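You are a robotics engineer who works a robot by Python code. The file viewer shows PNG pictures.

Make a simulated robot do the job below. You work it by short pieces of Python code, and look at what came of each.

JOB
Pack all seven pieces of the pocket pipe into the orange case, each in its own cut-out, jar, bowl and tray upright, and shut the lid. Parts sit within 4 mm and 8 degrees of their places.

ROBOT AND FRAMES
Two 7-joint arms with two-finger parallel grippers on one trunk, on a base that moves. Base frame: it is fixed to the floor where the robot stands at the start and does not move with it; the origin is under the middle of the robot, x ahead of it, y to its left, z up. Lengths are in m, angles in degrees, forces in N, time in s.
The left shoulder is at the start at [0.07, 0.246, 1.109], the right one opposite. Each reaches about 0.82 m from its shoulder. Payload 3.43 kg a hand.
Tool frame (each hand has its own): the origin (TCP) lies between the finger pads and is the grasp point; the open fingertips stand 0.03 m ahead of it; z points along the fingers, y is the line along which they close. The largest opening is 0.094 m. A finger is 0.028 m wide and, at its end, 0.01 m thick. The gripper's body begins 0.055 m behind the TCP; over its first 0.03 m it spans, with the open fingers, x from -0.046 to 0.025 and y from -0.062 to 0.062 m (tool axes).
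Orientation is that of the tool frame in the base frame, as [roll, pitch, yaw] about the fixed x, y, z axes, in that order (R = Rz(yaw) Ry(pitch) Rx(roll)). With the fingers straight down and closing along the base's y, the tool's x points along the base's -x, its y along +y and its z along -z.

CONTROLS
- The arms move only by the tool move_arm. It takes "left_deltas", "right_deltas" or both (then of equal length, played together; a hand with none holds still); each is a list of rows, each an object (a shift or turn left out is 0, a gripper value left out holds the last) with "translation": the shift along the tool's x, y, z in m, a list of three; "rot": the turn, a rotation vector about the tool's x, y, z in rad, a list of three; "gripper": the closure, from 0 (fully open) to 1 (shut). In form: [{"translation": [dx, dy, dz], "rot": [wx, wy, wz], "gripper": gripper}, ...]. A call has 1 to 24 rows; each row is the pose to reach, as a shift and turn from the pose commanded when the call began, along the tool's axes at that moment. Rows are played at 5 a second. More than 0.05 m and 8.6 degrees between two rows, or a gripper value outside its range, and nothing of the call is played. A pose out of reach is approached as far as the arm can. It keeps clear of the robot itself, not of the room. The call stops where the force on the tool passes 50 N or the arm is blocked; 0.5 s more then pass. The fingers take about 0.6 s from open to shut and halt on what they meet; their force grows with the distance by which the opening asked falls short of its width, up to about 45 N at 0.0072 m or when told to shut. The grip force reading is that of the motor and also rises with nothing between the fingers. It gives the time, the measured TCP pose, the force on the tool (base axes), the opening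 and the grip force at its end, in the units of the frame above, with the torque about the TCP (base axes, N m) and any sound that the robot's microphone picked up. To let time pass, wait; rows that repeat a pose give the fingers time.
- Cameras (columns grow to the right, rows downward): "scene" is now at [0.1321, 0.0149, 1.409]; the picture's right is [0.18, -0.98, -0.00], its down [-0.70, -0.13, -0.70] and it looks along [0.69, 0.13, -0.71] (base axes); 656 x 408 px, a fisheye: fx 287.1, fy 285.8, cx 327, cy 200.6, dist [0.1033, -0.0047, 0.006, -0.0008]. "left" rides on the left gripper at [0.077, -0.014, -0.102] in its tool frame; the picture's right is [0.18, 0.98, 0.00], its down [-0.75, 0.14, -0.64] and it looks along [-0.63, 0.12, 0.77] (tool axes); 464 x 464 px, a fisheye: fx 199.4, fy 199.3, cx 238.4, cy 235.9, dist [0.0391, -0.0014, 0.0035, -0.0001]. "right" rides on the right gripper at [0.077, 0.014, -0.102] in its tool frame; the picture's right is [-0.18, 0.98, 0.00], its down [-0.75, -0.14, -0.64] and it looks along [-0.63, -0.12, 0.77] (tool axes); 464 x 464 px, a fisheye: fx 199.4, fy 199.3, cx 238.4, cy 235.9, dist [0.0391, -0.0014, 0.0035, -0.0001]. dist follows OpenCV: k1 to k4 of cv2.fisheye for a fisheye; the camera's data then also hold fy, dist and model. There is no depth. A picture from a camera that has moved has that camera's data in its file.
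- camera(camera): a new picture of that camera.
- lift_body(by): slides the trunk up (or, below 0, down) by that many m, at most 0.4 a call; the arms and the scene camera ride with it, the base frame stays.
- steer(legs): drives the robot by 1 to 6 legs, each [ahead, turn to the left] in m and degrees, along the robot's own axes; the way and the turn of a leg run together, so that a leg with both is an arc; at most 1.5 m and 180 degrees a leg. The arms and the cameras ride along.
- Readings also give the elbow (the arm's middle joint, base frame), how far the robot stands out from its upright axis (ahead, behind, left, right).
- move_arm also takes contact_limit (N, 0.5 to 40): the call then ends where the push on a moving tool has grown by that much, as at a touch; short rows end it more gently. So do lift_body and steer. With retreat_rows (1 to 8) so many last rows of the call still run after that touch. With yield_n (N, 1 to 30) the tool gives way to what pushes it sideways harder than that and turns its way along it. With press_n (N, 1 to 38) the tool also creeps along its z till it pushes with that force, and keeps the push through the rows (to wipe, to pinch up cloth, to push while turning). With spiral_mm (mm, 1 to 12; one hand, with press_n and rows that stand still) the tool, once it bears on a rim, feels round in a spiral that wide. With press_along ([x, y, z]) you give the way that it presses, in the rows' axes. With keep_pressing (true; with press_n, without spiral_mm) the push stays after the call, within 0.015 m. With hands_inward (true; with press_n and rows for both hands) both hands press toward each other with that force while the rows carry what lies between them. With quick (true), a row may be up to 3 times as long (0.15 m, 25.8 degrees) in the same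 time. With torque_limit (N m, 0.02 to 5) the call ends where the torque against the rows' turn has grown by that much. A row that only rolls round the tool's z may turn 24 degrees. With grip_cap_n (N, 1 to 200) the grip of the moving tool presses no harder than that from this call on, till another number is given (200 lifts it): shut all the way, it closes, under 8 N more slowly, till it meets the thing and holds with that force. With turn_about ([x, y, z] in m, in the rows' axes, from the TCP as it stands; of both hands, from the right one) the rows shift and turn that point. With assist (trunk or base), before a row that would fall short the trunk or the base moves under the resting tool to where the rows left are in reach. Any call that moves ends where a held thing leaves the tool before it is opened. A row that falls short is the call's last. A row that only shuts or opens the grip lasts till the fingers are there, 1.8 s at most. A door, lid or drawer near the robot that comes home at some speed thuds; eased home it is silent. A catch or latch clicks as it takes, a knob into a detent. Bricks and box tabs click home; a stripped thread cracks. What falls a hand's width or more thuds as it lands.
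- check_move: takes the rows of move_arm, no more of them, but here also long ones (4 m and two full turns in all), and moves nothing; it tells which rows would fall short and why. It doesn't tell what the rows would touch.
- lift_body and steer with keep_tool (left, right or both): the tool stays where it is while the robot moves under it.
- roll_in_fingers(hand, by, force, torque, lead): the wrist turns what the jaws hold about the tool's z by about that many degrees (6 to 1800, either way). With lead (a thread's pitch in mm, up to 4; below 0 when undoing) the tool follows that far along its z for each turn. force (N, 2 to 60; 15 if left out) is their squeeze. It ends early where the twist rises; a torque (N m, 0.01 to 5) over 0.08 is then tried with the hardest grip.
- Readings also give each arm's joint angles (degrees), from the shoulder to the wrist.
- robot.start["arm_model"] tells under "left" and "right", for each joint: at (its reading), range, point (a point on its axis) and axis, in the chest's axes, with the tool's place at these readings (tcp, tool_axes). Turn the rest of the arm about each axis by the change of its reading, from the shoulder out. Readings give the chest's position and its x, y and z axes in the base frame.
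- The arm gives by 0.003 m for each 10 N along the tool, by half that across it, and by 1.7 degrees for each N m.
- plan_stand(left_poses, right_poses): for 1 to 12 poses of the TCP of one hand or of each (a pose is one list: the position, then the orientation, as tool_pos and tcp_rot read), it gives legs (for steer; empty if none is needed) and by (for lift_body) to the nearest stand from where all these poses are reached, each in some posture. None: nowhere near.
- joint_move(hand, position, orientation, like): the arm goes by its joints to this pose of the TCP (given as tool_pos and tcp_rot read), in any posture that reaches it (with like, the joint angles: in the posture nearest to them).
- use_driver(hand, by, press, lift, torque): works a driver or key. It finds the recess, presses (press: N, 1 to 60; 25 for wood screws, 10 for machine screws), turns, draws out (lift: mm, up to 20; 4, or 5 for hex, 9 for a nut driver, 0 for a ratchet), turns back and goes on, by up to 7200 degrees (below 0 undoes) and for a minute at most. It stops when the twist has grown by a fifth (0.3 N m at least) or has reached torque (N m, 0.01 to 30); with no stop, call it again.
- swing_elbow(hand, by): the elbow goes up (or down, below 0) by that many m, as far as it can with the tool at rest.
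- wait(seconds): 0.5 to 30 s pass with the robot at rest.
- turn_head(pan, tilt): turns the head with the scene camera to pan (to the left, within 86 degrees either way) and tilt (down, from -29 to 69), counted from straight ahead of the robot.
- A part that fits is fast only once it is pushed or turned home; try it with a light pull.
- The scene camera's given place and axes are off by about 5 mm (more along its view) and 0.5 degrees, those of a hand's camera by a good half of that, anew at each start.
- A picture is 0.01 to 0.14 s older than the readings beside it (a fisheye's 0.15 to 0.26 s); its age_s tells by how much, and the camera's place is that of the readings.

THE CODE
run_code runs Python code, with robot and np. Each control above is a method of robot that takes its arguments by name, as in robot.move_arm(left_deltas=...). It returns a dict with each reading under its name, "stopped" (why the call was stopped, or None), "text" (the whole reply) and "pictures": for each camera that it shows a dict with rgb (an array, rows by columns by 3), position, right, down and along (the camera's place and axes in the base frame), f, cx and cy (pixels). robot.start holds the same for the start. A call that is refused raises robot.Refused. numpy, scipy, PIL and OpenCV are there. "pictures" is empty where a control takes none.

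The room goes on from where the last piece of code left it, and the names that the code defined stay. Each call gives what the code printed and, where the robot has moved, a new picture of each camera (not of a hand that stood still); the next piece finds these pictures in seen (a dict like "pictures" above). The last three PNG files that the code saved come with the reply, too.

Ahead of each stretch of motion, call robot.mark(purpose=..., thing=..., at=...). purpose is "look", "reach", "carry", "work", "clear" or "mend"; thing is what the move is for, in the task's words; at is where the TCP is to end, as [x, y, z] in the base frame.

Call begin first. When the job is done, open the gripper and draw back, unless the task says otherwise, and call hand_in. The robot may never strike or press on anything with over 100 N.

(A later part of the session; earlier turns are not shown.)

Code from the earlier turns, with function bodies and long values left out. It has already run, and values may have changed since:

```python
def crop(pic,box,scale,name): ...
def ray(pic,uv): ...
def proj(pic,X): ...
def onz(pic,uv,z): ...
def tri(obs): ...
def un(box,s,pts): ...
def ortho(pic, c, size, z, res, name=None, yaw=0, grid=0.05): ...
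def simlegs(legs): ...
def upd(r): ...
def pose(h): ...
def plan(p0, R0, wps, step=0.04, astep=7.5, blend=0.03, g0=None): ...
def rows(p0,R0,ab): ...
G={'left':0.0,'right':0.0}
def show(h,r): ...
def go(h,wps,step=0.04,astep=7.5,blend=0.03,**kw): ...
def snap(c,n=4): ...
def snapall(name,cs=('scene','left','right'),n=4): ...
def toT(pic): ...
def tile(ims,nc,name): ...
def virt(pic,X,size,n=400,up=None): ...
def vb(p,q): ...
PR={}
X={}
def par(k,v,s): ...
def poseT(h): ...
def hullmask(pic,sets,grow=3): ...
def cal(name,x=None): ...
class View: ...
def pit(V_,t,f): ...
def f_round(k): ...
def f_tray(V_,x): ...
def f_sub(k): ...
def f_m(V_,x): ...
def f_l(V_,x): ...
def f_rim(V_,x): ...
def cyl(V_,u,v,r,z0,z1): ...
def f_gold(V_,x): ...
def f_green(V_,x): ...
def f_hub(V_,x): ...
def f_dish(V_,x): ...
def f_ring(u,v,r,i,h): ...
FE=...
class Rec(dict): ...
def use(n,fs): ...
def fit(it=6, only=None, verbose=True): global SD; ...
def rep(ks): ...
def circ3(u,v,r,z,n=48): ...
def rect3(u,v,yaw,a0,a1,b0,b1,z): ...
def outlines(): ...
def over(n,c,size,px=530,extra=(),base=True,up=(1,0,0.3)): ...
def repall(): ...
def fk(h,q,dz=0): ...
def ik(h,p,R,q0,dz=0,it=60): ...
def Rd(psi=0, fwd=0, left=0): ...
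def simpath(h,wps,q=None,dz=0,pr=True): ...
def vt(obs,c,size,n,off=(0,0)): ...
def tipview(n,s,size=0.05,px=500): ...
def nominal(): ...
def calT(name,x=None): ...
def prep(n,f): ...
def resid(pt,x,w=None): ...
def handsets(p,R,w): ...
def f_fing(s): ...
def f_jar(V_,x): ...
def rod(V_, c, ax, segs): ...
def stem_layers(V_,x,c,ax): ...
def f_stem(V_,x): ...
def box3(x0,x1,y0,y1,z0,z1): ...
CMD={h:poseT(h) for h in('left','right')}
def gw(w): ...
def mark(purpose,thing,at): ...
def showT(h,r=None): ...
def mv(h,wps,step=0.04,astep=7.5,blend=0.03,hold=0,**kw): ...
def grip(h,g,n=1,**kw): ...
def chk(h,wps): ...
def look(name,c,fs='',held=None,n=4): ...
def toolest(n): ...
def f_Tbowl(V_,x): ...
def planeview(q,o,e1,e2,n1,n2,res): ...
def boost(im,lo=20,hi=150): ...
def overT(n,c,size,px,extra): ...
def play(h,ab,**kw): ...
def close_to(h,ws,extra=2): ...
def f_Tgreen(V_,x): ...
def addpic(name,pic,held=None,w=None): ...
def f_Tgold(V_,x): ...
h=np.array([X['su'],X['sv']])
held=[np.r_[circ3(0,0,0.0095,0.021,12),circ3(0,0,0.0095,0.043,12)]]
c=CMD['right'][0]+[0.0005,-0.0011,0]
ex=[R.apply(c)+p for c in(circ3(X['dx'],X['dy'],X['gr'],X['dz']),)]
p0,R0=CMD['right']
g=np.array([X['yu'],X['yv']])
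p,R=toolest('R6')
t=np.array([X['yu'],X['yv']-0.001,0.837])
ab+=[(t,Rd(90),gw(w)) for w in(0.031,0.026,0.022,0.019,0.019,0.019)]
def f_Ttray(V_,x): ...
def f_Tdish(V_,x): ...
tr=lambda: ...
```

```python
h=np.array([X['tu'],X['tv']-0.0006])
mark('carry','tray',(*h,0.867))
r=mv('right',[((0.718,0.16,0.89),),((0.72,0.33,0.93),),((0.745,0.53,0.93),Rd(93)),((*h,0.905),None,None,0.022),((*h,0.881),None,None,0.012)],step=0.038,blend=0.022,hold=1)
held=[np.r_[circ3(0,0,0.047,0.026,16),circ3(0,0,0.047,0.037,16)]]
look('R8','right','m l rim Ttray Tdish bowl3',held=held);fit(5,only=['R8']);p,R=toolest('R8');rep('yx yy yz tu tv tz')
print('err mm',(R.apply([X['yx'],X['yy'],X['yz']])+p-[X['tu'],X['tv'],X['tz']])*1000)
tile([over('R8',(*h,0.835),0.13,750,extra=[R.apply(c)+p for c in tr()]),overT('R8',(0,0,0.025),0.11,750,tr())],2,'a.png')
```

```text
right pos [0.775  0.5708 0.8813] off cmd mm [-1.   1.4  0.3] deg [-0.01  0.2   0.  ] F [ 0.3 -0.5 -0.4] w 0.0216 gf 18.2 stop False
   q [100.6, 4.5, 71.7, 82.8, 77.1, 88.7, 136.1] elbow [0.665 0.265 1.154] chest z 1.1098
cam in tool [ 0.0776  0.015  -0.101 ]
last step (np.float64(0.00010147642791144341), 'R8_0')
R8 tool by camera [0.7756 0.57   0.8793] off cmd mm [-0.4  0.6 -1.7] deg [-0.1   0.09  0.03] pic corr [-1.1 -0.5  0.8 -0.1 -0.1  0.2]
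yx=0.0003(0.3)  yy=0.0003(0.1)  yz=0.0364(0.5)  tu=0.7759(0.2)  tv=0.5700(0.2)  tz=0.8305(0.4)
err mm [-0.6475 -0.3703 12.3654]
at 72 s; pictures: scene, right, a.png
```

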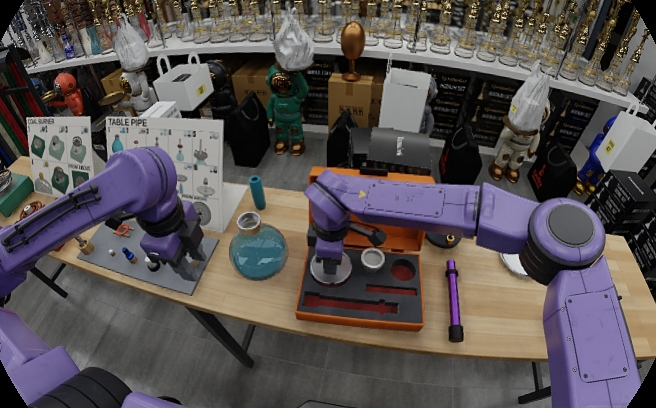

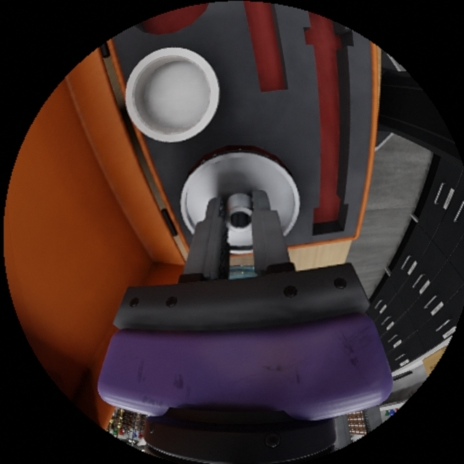

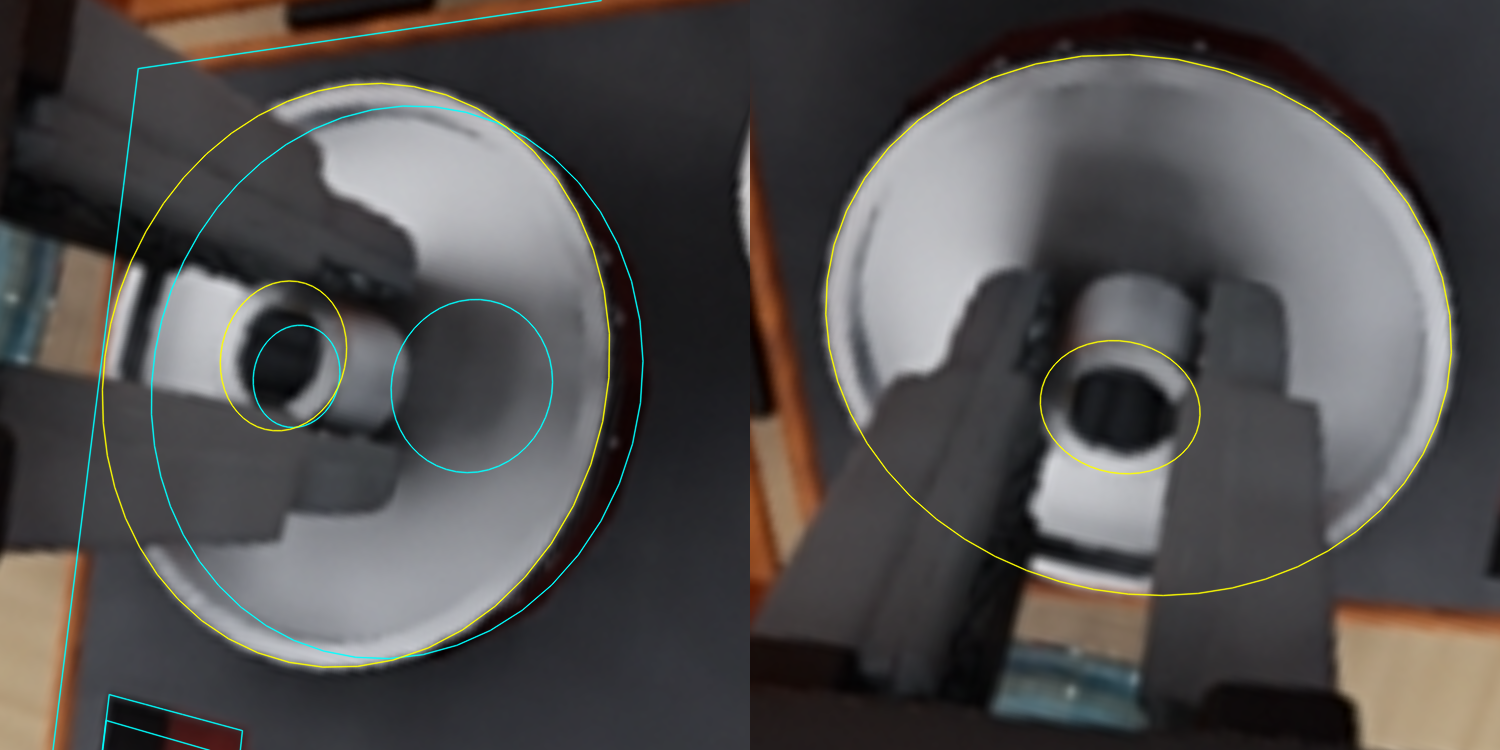

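```python
c=CMD['right'][0]+[0.0,0.0002,0]
r=mv('right',[((c[0],c[1],0.8665),)],step=0.003,blend=0.001,contact_limit=4)
look('R9','right','m l rim Ttray Tdish bowl3',held=held);fit(4,only=['R9']);p,R=toolest('R9')
print('err mm',(R.apply([X['yx'],X['yy'],X['yz']])+p-[X['tu'],X['tv'],X['tz']])*1000)
tile([over('R9',(*h,0.835),0.13,750,extra=[R.apply(c)+p for c in tr()]),over('R9',(*h,0.835),0.13,750,base=False)],2,'a.png')
rep('ju jv jr jz au av ah eu ev eyaw ez er')
```

```text
right pos [0.7767 0.5702 0.8689] off cmd mm [0.7 0.6 0.9] deg [0.09 0.11 0.  ] F [0.4 0.4 1.1] w 0.0216 gf 18.3 stop True
   q [99.3, 4.3, 71.2, 82.4, 76.5, 87.5, 136.6] elbow [0.662 0.269 1.146] chest z 1.1098
   >> stopped in row 6 (right hand): the force on the tool changed by as much as was asked; the commanded pose now lies on the row's line, as far along as the tool got
cam in tool [ 0.0768  0.0155 -0.1013]
last step (np.float64(0.00011127620334527315), 'R9_4')
R9 tool by camera [0.7761 0.5705 0.8671] off cmd mm [ 0.1  0.9 -0.8] deg [ 0.08 -0.04 -0.01] pic corr [-0.4 -0.6  1.  -0.1 -0.3 -0. ]
err mm [-0.0407  0.2313  0.1071]
ju=0.8003(0.3)  jv=0.4068(0.2)  jr=0.0286(0.1)  jz=0.8107(0.5)  au=0.7017(0.4)  av=0.0150(0.4)  ah=0.0632(0.5)  eu=0.7554(1.1)  ev=0.2815(0.4)  eyaw=-0.0023(3.7)  ez=0.0143(0.5)  er=0.0113(0.3)
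at 74 s; pictures: scene, right, a.png
```

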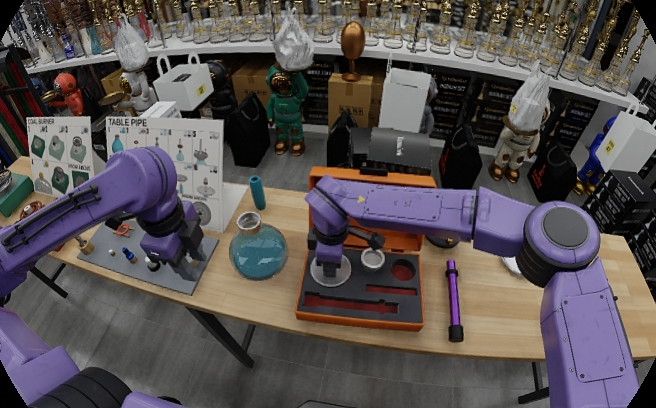

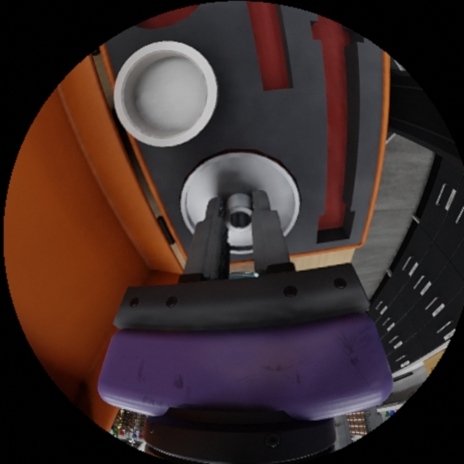

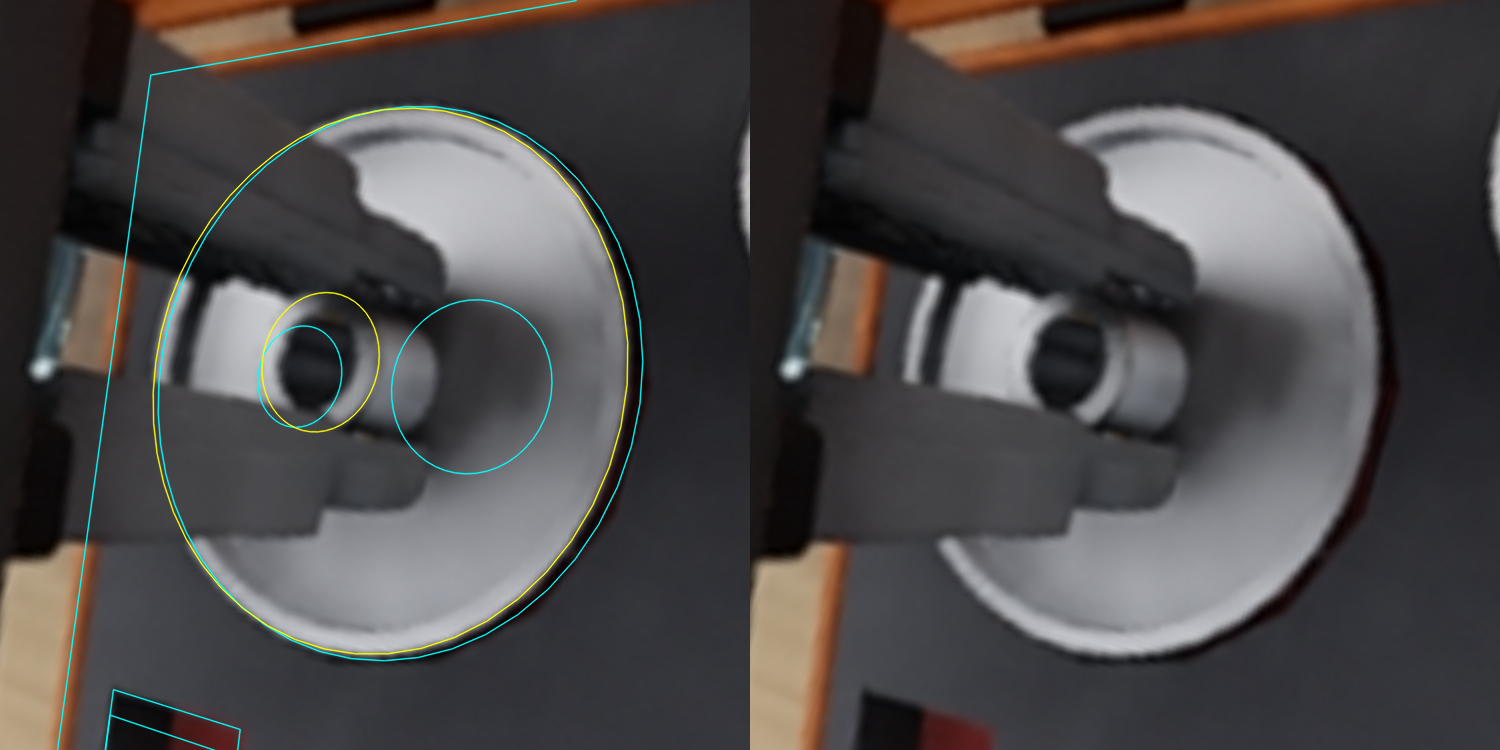

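```python
p0,R0=CMD['right'];mark('clear','tray',(p0[0],p0[1],0.915))
r=play('right',[(p0,R0,gw(w)) for w in(0.025,0.033,0.033)]+plan(p0,R0,[((p0[0],p0[1],0.915),None,None,0.028)],g0=gw(0.033)))
g=np.array([X['au'],X['av']-0.001])
mark('reach','jar',(*g,0.8865))
r=mv('right',[((0.74,0.50,0.94),),((0.705,0.07,0.955),Rd(90),gw(0.056)),((*g,0.94),),((*g,0.912),None,None,0.02)],step=0.043,hold=1)
look('R10','right','jar Tf1 Tf2');look('S6','scene','j m l rim bowl3');fit(6,only=['R10','S6']);p,R=toolest('R10');rep('au av ah ar ai abr ab0 ab1')
ex=[circ3(X['au'],X['av'],r_,z) for r_,z in((0.0196,0.8655),(0.0196,0.855),(0.0272,0.843),(0.0272,0.806))]
tile([over('R10',(*g,0.845),0.1,750,extra=ex,base=False),over('S6',(0.76,0.5,0.83),0.3,750,base=False)],2,'a.png')
```

```text
right pos [0.7758 0.5718 0.9174] off cmd mm [-0.2  2.2  2.4] deg [0.09 0.11 0.  ] F [-0.1 -1.6  1.1] w 0.0329 gf 0.0 stop False
   q [104.1, 5.2, 73.7, 83.3, 78.7, 92.2, 134.2] elbow [0.663 0.26  1.174] chest z 1.1098
right pos [0.7031 0.0164 0.9137] off cmd mm [1.4 2.4 1.7] deg [-0.1 -0.1  0.3] F [ 0.2  0.4 -0.5] w 0.0559 gf 0.1 stop False
   q [132.9, 100.1, 50.4, 110.8, 45.4, 116.8, 64.0] elbow [ 0.368 -0.032  1.076] chest z 1.1098
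cam in tool [ 0.0768  0.0147 -0.1006]
last step (np.float64(1.5792154794125845e-05), 'scene3')
R10 tool by camera [0.7026 0.0164 0.9123] off cmd mm [0.9 2.4 0.3] deg [-0.01 -0.18  0.18] pic corr [ 0.4 -0.5 -0.2  0.1  0.1  0. ]
au=0.7018(0.4)  av=0.0151(0.4)  ah=0.0633(0.4)  ar=0.0196(0.2)  ai=0.0159(0.2)  abr=0.0267(0.4)  ab0=0.0000(1.1)  ab1=0.0422(1.8)
at 80 s; pictures: scene, right, a.png
```

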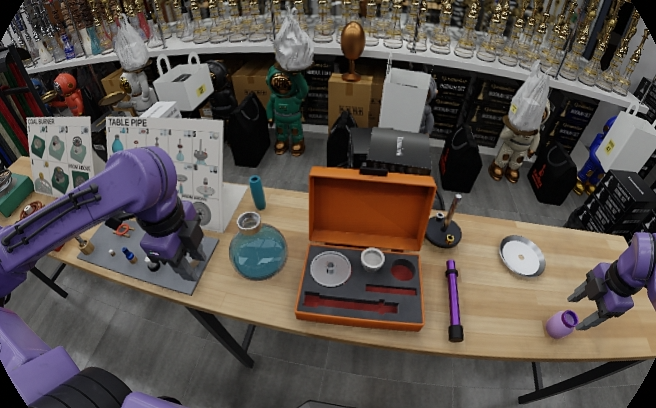

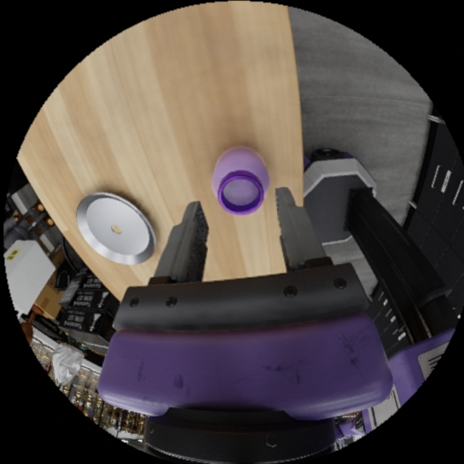

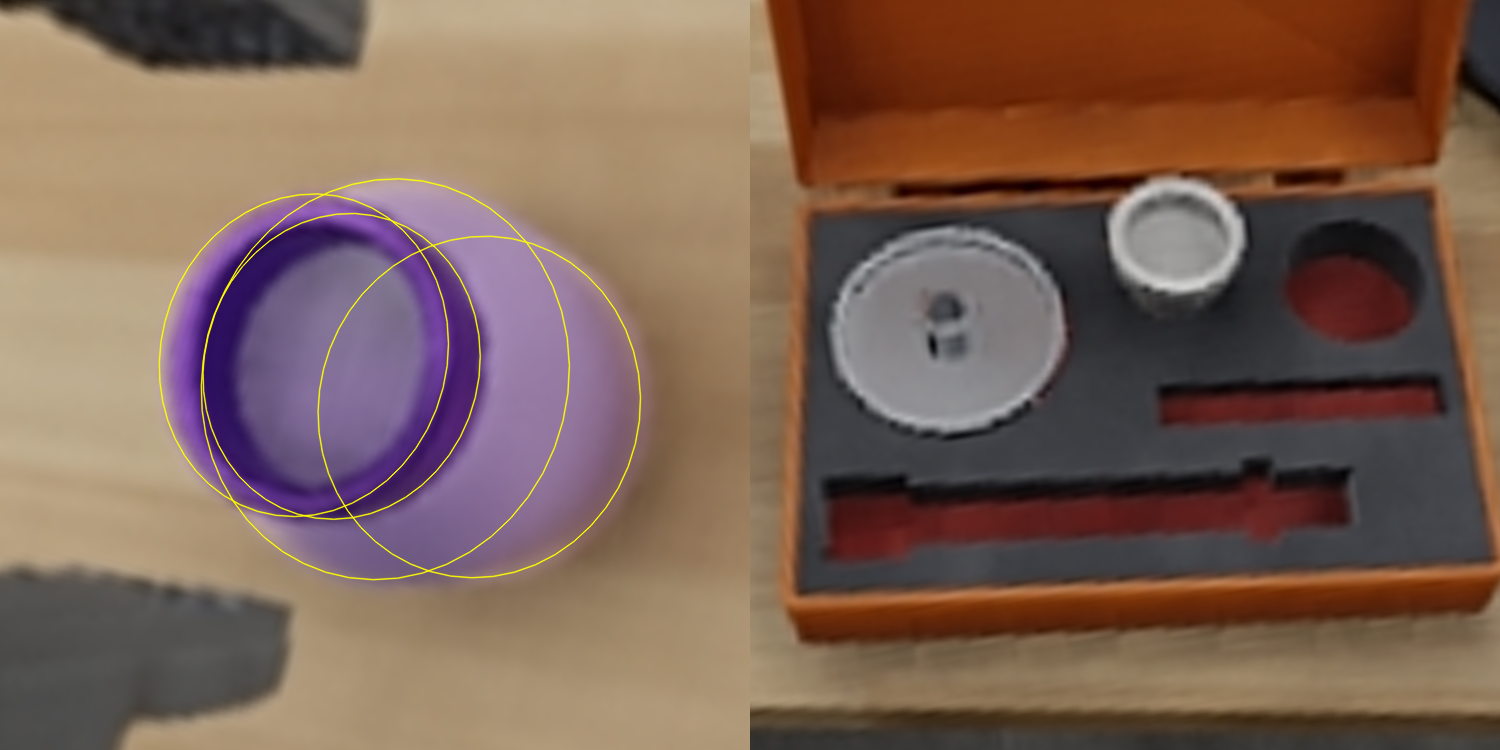

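```python
CMD['right']=(CMD['right'][0]+[0.0008,0.0022,0.0007],CMD['right'][1])
t=np.array([X['au'],X['av'],0.8858])
ab=plan(*CMD['right'],[(t,)],0.012,g0=G['right']);ab+=[(t,Rd(90),gw(w)) for w in(0.048,0.042,0.038,0.035,0.035,0.035)]
r=play('right',ab)
look('R11','right')
par('jx',0,0.002);par('jy',0,0.001);par('jzz',0.0855,0.0007)
def f_Tjar(V_,x):
    z=x['jzz']-x['ah'];u,v=x['jx'],x['jy'];t=V_.circ(u,v,x['ar'],z);n=cyl(V_,u,v,x['ar'],z,z+0.009);j=V_.circ(u,v,x['ai'],z);k=np.minimum(j,V_.circ(u,v,x['ai'],z+0.009))
    b=np.maximum(cyl(V_,u,v,x['abr'],x['jzz']-x['ab1'],x['jzz']-x['ab0']),n);A_=[V_.A(d) for d in(b,n,t,j,k)]
    return [1-A_[0]]+[A_[i]-A_[i+1] for i in range(4)]+[A_[4]],b
FE['Tjar']=f_Tjar;use('R11','Tjar');fit(5,only=['R11']);rep('jx jy jzz');toolest('R11')
jr_=lambda:[circ3(X['jx'],X['jy'],r_,X['jzz']-z) for r_,z in((0.0196,0.0645),(0.0196,0.054),(0.0272,0.043),(0.0272,0.004))]
tile([overT('R11',(0,0,0.04),0.1,750,jr_())],1,'a.png')
```

```text
right pos [0.7016 0.0133 0.8857] off cmd mm [-0.2 -1.8 -0.1] deg [-0.1 -0.1  0.2] F [0.5 0.6 0.5] w 0.0395 gf 25.4 stop False
   q [132.4, 100.7, 46.8, 110.3, 46.5, 111.2, 66.4] elbow [ 0.368 -0.033  1.071] chest z 1.1098
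cam in tool [ 0.0764  0.0148 -0.1025]
last step (np.float64(3.389925644342914e-05), 'jx')
jx=-0.0006(0.5)  jy=0.0003(0.3)  jzz=0.0857(0.6)
R11 tool by camera [0.7011 0.014  0.8863] off cmd mm [-0.7 -1.   0.5] deg [-0.01 -0.04  0.19] pic corr [0. 0. 0. 0. 0. 0.]
at 83 s; pictures: scene, right, a.png
```

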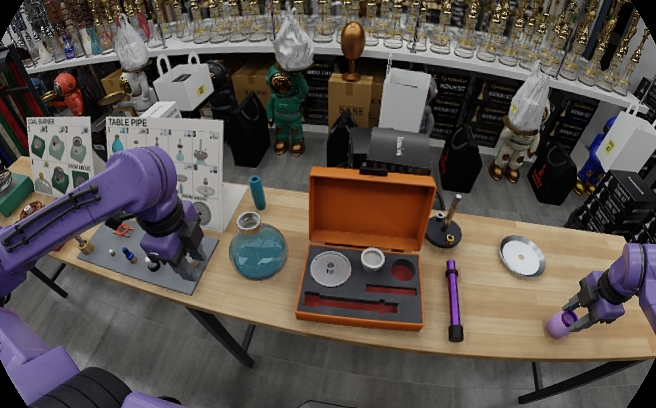

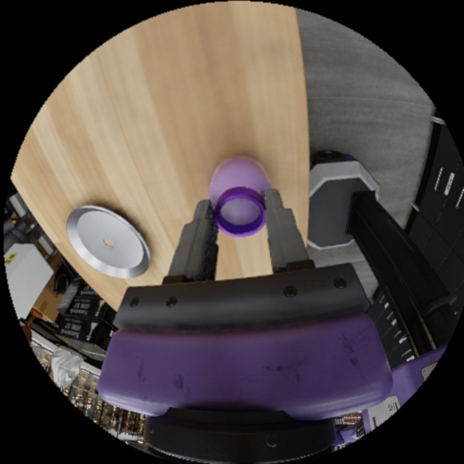

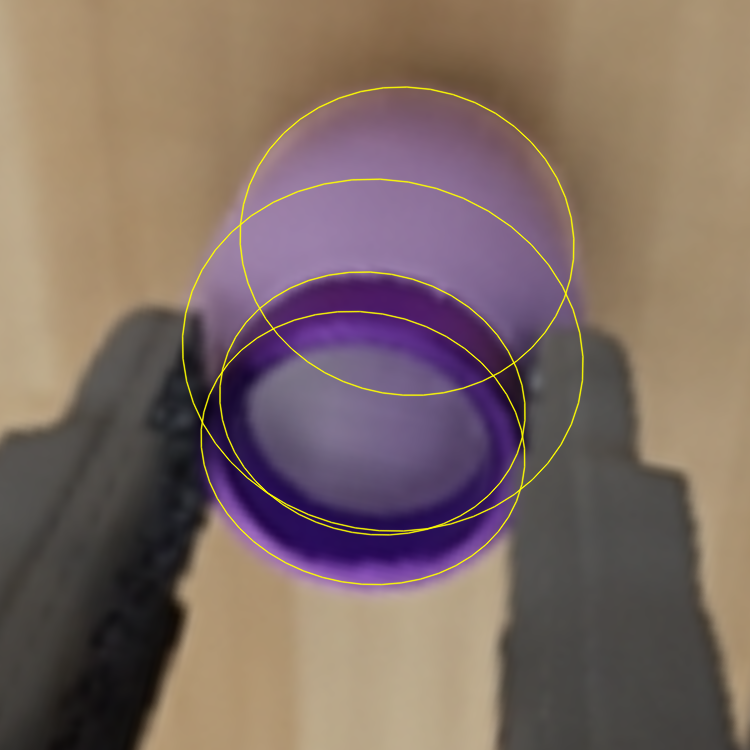

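```python
h=np.array([X['ju']+0.0008,X['jv']+0.0005])
mark('carry','jar',(*h,0.897))
r=mv('right',[((0.703,0.02,0.935),),((0.74,0.25,0.957),),((h[0]-0.008,h[1]-0.015,0.955),Rd(93)),((*h,0.945),None,None,0.02),((*h,0.932),None,None,0.01)],step=0.033,blend=0.018,hold=1)
held=[np.r_[circ3(0,0,0.022,0.02,16),circ3(0,0,0.028,0.04,16),circ3(0,0,0.028,0.086,16)]]
look('R12','right','m l rim Tjar stem',held=held);fit(5,only=['R12']);p,R=toolest('R12');rep('jx jy jzz ju jv jz')
print('err mm',(R.apply([X['jx'],X['jy'],X['jzz']])+p-[X['ju'],X['jv'],X['ztop']])*1000)
tile([over('R12',(*h,0.85),0.13,750,extra=[R.apply(c)+p for c in jr_()]),overT('R12',(0,0,0.04),0.1,750,jr_())],2,'a.png')
tile([virt(cal('R12'),(0.92,0.45,0.83),0.25,900)[0]],1,'b.png')
```

```text
right pos [0.8008 0.4048 0.9317] off cmd mm [-0.3 -2.5 -0.3] deg [-0.09 -0.2   0.  ] F [ 0.4  1.  -1.1] w 0.0395 gf 25.4 stop False
   q [111.4, 32.0, 66.8, 99.9, 79.3, 90.9, 122.8] elbow [0.626 0.128 1.192] chest z 1.1097
cam in tool [ 0.0756  0.0146 -0.1015]
last step (np.float64(9.441126710400401e-05), 'right3')
R12 tool by camera [0.8004 0.4064 0.932 ] off cmd mm [-0.6 -0.8 -0. ] deg [-0.05 -0.07  0.02] pic corr [-0.2  0.7 -0.4  0.1 -0.1 -0.1]
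jx=-0.0007(0.4)  jy=0.0002(0.2)  jzz=0.0859(0.6)  ju=0.8002(0.2)  jv=0.4067(0.2)  jz=0.8107(0.5)
err mm [0.0305 0.3656 7.9392]
at 86 s; pictures: scene, right, a.png, b.png
```

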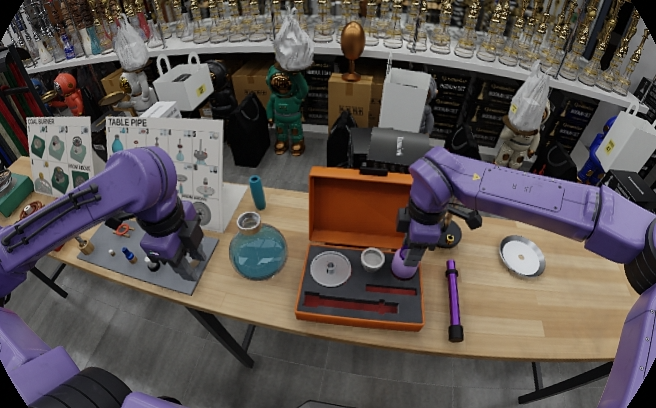

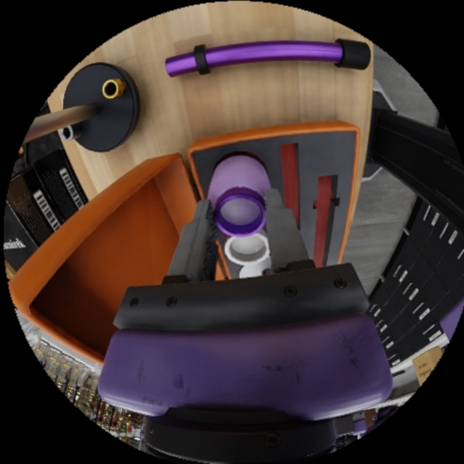

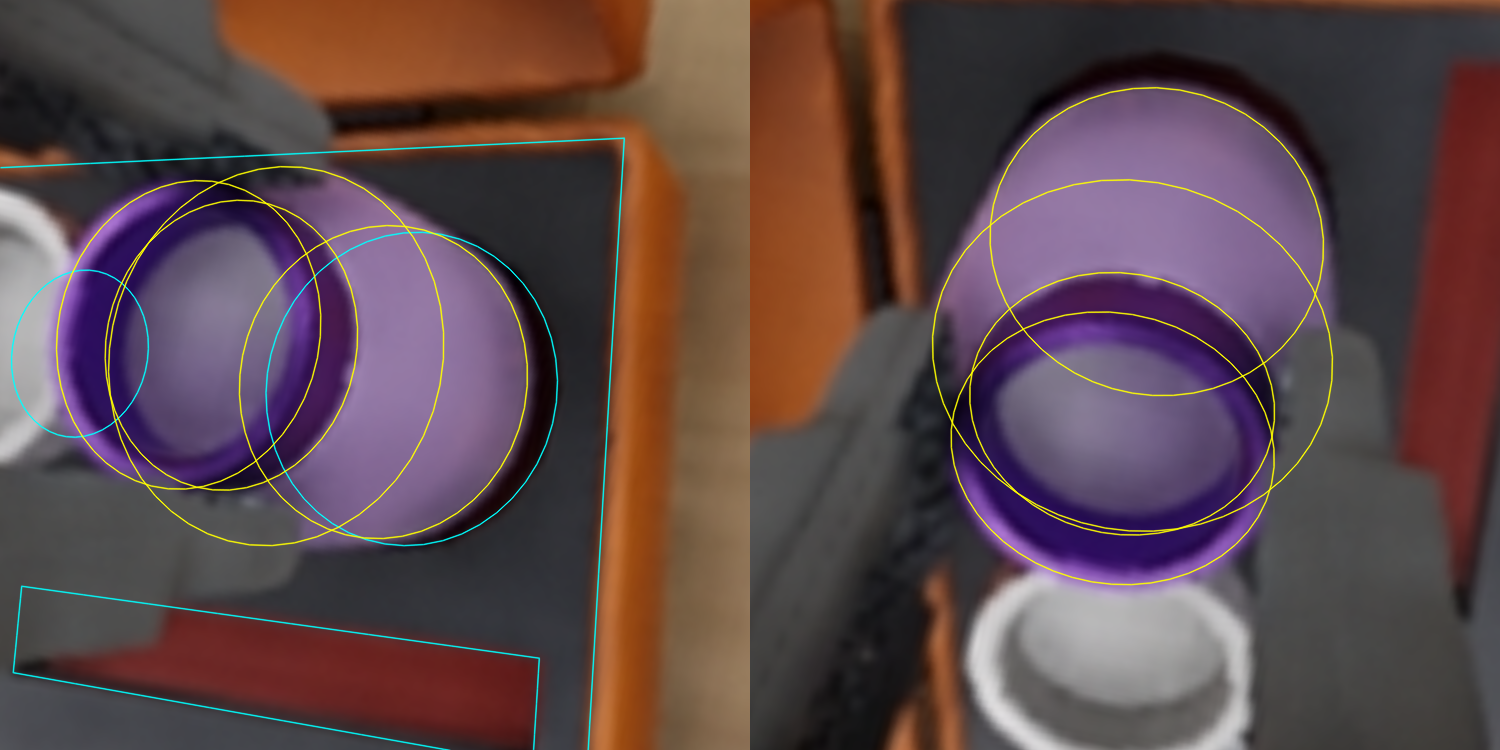

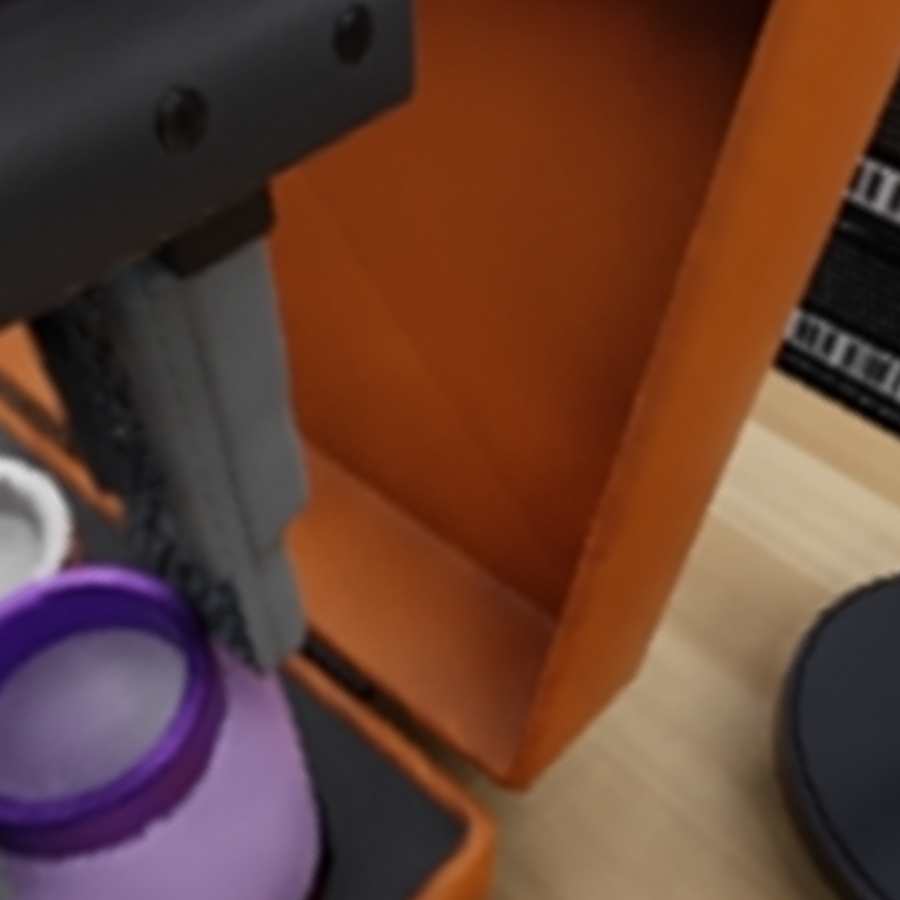

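```python
c=CMD['right'][0]+[-0.0005,-0.0002,0]
r=mv('right',[((c[0],c[1],0.928),),((c[0],c[1],0.8955),)],step=0.0045,blend=0.001,contact_limit=4)
look('R13','right','m l rim Tjar stem',held=held);fit(4,only=['R13']);p,R=toolest('R13')
print('err mm',(R.apply([X['jx'],X['jy'],X['jzz']])+p-[X['ju'],X['jv'],X['jz']])*1000)
rep('eu ev eyaw ez er ed0 ed1 edr e2h e2r e3');rep('lu lv yaw ll lw lz l1 lw1 l2 l2h lw2 ztop')
def stemlines(c,ax):
    ax=np.array(ax,float);ax/=np.linalg.norm(ax);e1=np.cross(ax,[0,0,1.]);e1/=np.linalg.norm(e1);e2=np.cross(ax,e1);a=np.linspace(0,2*np.pi,33)[:,None]
    return [np.array(c)+ax*s+r_*(np.cos(a)*e1+np.sin(a)*e2) for s,r_ in((X['ed0'],X['edr']),(X['ed1'],X['edr']),(X['e2']-X['e2h'],X['e2r']),(X['e2']+X['e2h'],X['e2r']),(X['e3'],X['er']),(0,X['er']))]
ex=stemlines((X['eu'],X['ev'],X['zt']+X['ez']),(np.cos(X['eyaw']),np.sin(X['eyaw']),0))
tile([over('R13',(*h,0.85),0.13,750),over('R13',(0.755,0.28,0.815),0.24,750,extra=ex,base=False)],2,'a.png')
```

```text
right pos [0.8008 0.4056 0.8993] off cmd mm [ 0.2 -1.4  1.8] deg [-0.09 -0.2   0.  ] F [0.  0.  0.1] w 0.0395 gf 25.3 stop True
   q [107.9, 31.6, 65.6, 100.0, 77.5, 87.2, 125.1] elbow [0.631 0.133 1.179] chest z 1.1097
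   >> stopped in row 10 (right hand): the force on the tool changed by as much as was asked; the commanded pose now lies on the row's line, as far along as the tool got
cam in tool [ 0.0765  0.0144 -0.1014]
last step (np.float64(4.31595700848444e-05), 'e3')
R13 tool by camera [0.8002 0.4063 0.8976] off cmd mm [-0.4 -0.7  0. ] deg [-0.09 -0.12  0.02] pic corr [ 0.3 -0.6  1.   0.1  0.   0.1]
err mm [-0.146  0.27   0.82 ]
eu=0.7555(0.4)  ev=0.2818(0.3)  eyaw=-0.0005(1.9)  ez=0.0140(0.4)  er=0.0108(0.1)  ed0=-0.0993(0.5)  ed1=-0.0711(0.6)  edr=0.0153(0.2)  e2h=0.0046(0.3)  e2r=0.0154(0.3)  e3=0.0971(0.9)
lu=0.6987(0.2)  lv=0.5138(0.2)  yaw=0.0512(0.7)  ll=0.1003(0.2)  lw=0.0119(0.1)  lz=0.8196(0.4)  l1=0.0692(0.3)  lw1=0.0167(0.1)  l2=-0.0649(0.2)  l2h=0.0058(0.2)  lw2=0.0166(0.2)  ztop=0.8382(0.3)
at 89 s; pictures: scene, right, a.png
```

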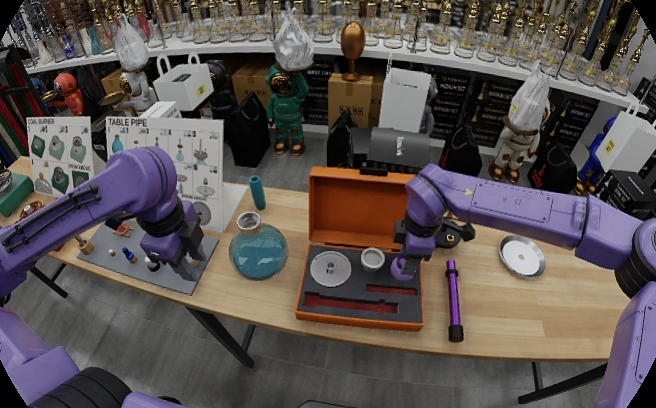

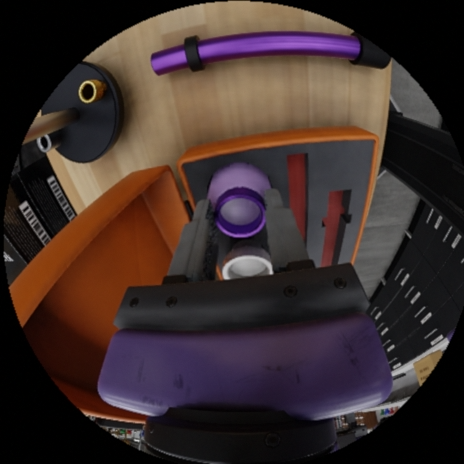

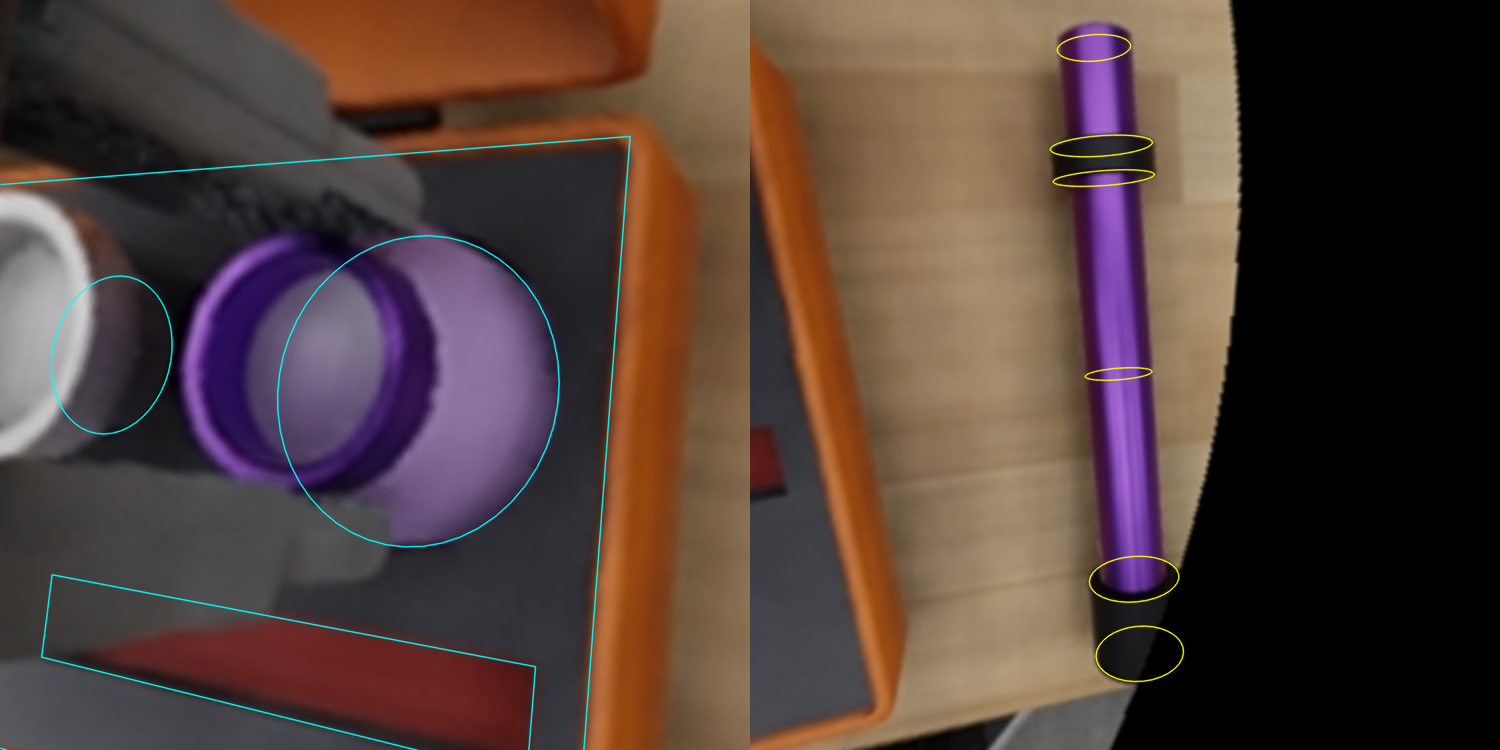

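```python
p0,R0=CMD['right'];mark('clear','jar',(p0[0],p0[1],0.93))
r=play('right',[(p0,R0,gw(w)) for w in(0.042,0.05,0.05)]+plan(p0,R0,[((p0[0],p0[1],0.93),None,None,0.022)],g0=gw(0.05)))
g=np.array([X['eu']-0.002,X['ev']+0.0008])
mark('reach','stem',(*g,0.841))
r=mv('right',[((0.77,0.34,0.935),Rd(125)),((*g,0.91),Rd(175),gw(0.038)),((*g,0.873),Rd(180),None,0.02)],astep=8,hold=1)
look('R14','right','stem rim m l Tf1 Tf2');look('S7','scene','m l rim bowl3');fit(6,only=['R14','S7']);p,R=toolest('R14');rep('eu ev eyaw ez er ed0 ed1 edr e2h e2r e3')
ex=stemlines((X['eu'],X['ev'],X['zt']+X['ez']),(np.cos(X['eyaw']),np.sin(X['eyaw']),0))
tile([over('R14',(0.77,0.28,0.815),0.24,750,extra=ex),over('S7',(0.76,0.5,0.83),0.3,750,base=False)],2,'a.png')
tile([virt(cal('R14'),(0.90,0.45,0.82),0.25,900)[0]],1,'b.png')
```

```text
right pos [0.7994 0.4063 0.9302] off cmd mm [-1.1 -0.8  0.2] deg [-0.09 -0.2   0.  ] F [-0.3  0.3 -0.1] w 0.0494 gf 0.0 stop False
   q [111.3, 32.0, 66.8, 100.1, 79.2, 90.7, 123.0] elbow [0.623 0.127 1.194] chest z 1.1097
right pos [0.7537 0.2808 0.8733] off cmd mm [ 0.2 -1.9  0.3] deg [0.  0.1 0. ] F [-0.2 -0.2 -0.6] w 0.0385 gf 0.0 stop False
   q [117.1, 54.5, 51.6, 116.8, 73.7, 82.2, 32.6] elbow [0.557 0.036 1.18 ] chest z 1.1097
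cam in tool [ 0.0753  0.0148 -0.1021]
last step (np.float64(6.486152883265398e-05), 'e3')
R14 tool by camera [0.753  0.2811 0.8748] off cmd mm [-0.5 -1.6  1.8] deg [-0.03  0.2   0.01] pic corr [-1.   0.  -1.6  0.4 -0.1  0.5]
eu=0.7554(0.3)  ev=0.2818(0.2)  eyaw=-0.0009(1.5)  ez=0.0141(0.4)  er=0.0107(0.1)  ed0=-0.0993(0.4)  ed1=-0.0711(0.5)  edr=0.0153(0.2)  e2h=0.0046(0.2)  e2r=0.0154(0.2)  e3=0.0971(0.6)
at 94 s; pictures: scene, right, a.png, b.png
```

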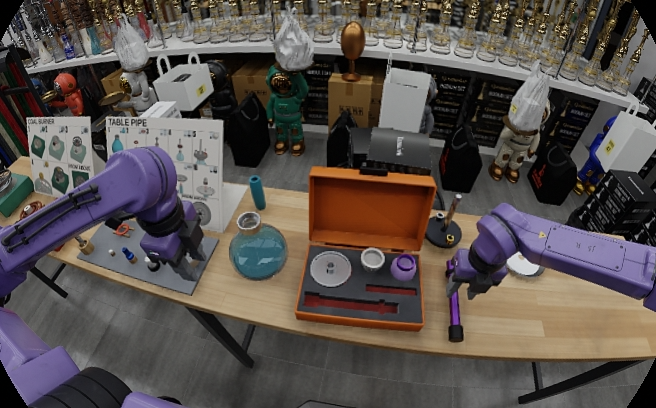

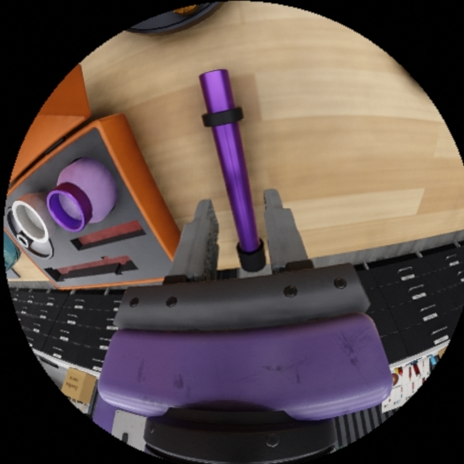

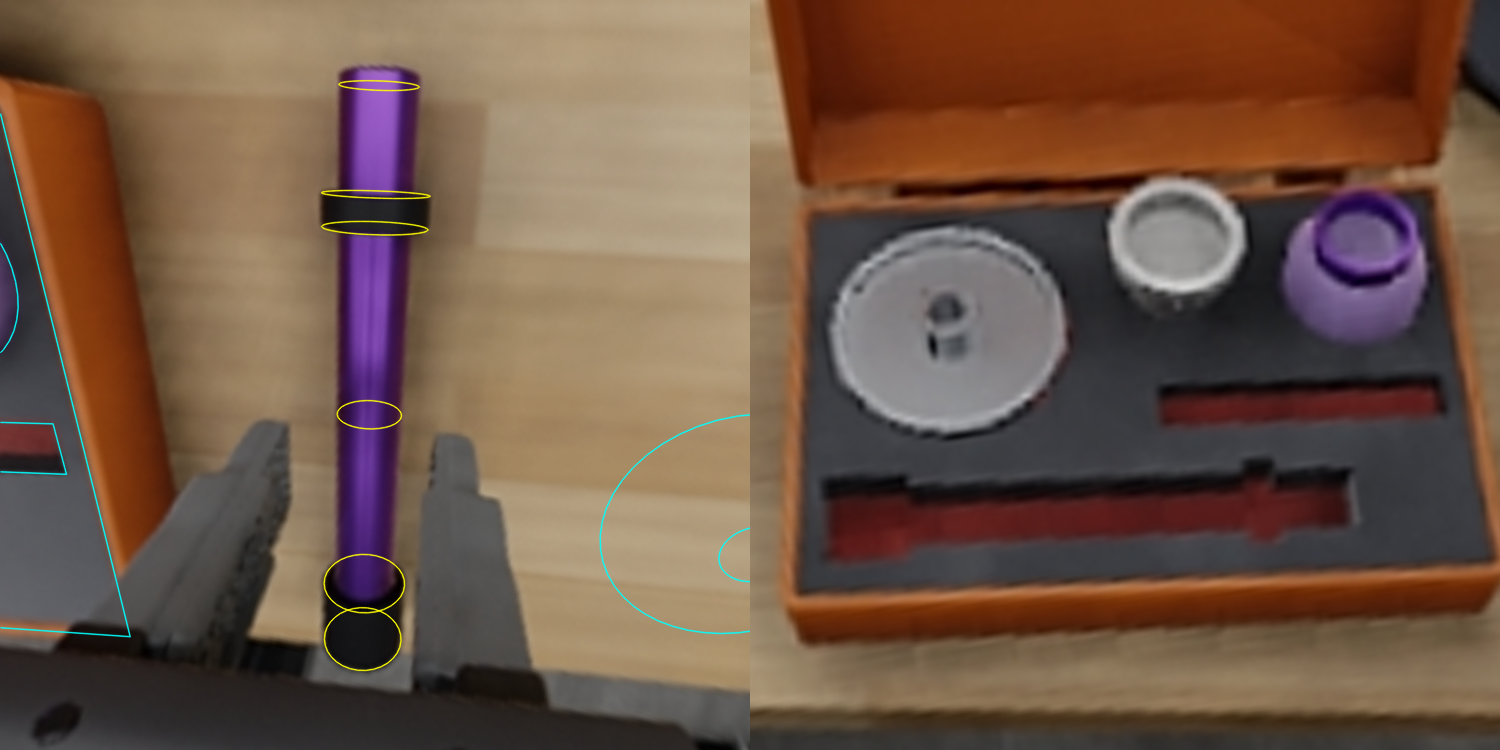

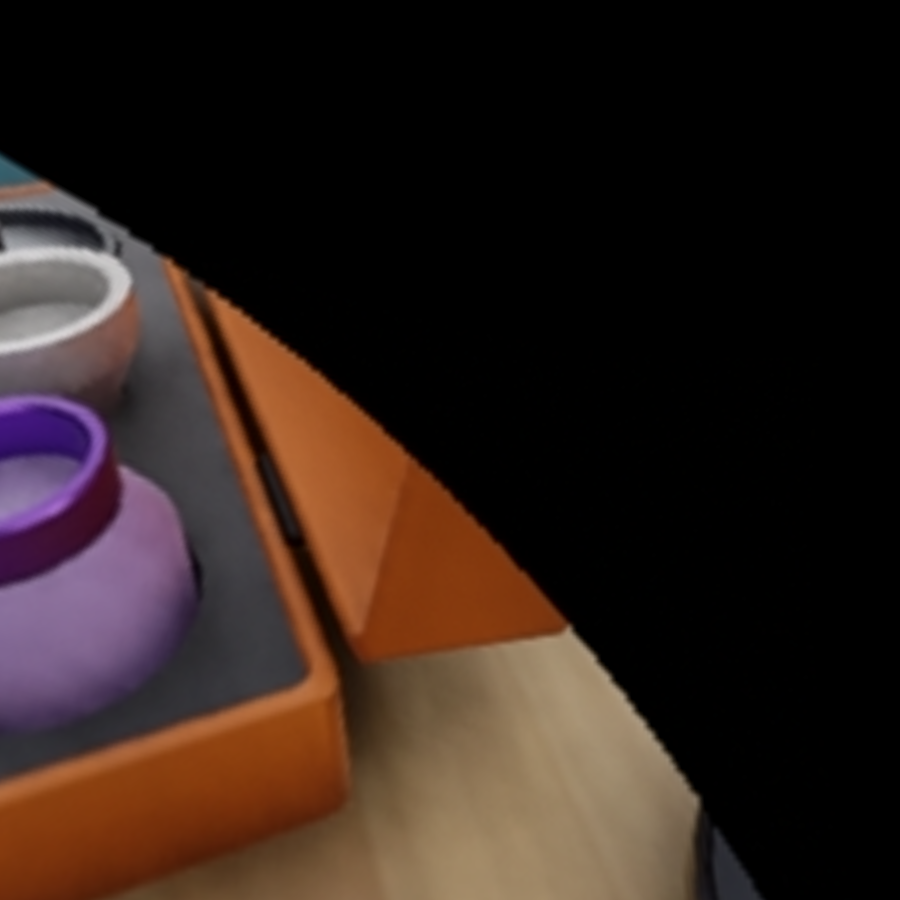

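```python
t=np.array([CMD['right'][0][0],X['ev']+0.0016,0.8393])
ab=plan(*CMD['right'],[(t,)],0.013,g0=G['right']);ab+=[(t,Rd(180),gw(w)) for w in(0.03,0.025,0.021,0.017,0.017,0.017)]
r=play('right',ab)
look('R15','right','rim')
par('kx',0.002,0.002);par('ky',0,0.001);par('kz',0.0255,0.0007);par('kyaw',0,0.01);par('kp',0,0.003)
FE['Tstem']=lambda V_,x:stem_layers(V_,x,(x['kx'],x['ky'],x['kz']),(1,x['kyaw'],x['kp']))
X['e3']=0.0995;PR['e3']=(0.0995,0.0003)
use('R15','Tstem');fit(5,only=['R15']);rep('kx ky kz kyaw kp e3');toolest('R15')
sl_=lambda:stemlines((X['kx'],X['ky'],X['kz']),(1,X['kyaw'],X['kp']))
tile([overT('R15',(0.02,0,0.025),0.22,750,sl_())],1,'a.png')
tile([virt(cal('R15'),(0.88,0.48,0.81),0.2,900)[0]],1,'b.png')
```

```text
right pos [0.7537 0.2805 0.8406] off cmd mm [ 0.2 -2.9  1.3] deg [-0.1  0.1 -0.1] F [-0.2  0.   0.9] w 0.0209 gf 22.4 stop False
   q [112.6, 53.0, 50.7, 115.4, 71.9, 77.6, 35.5] elbow [0.563 0.04  1.166] chest z 1.1097
cam in tool [ 0.0765  0.0121 -0.1004]
last step (np.float64(2.381786791664674e-05), 'kyaw')
kx=0.0020(0.3)  ky=0.0001(0.2)  kz=0.0254(0.6)  kyaw=-0.0001(3.2)  kp=-0.0003(2.9)  e3=0.0990(0.2)
R15 tool by camera [0.7529 0.2827 0.8389] off cmd mm [-0.6 -0.6 -0.4] deg [-0.04  0.19 -0.12] pic corr [ 0.1 -0.   0.3  0.   0.2  0.1]
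at 97 s; pictures: scene, right, a.png, b.png
```

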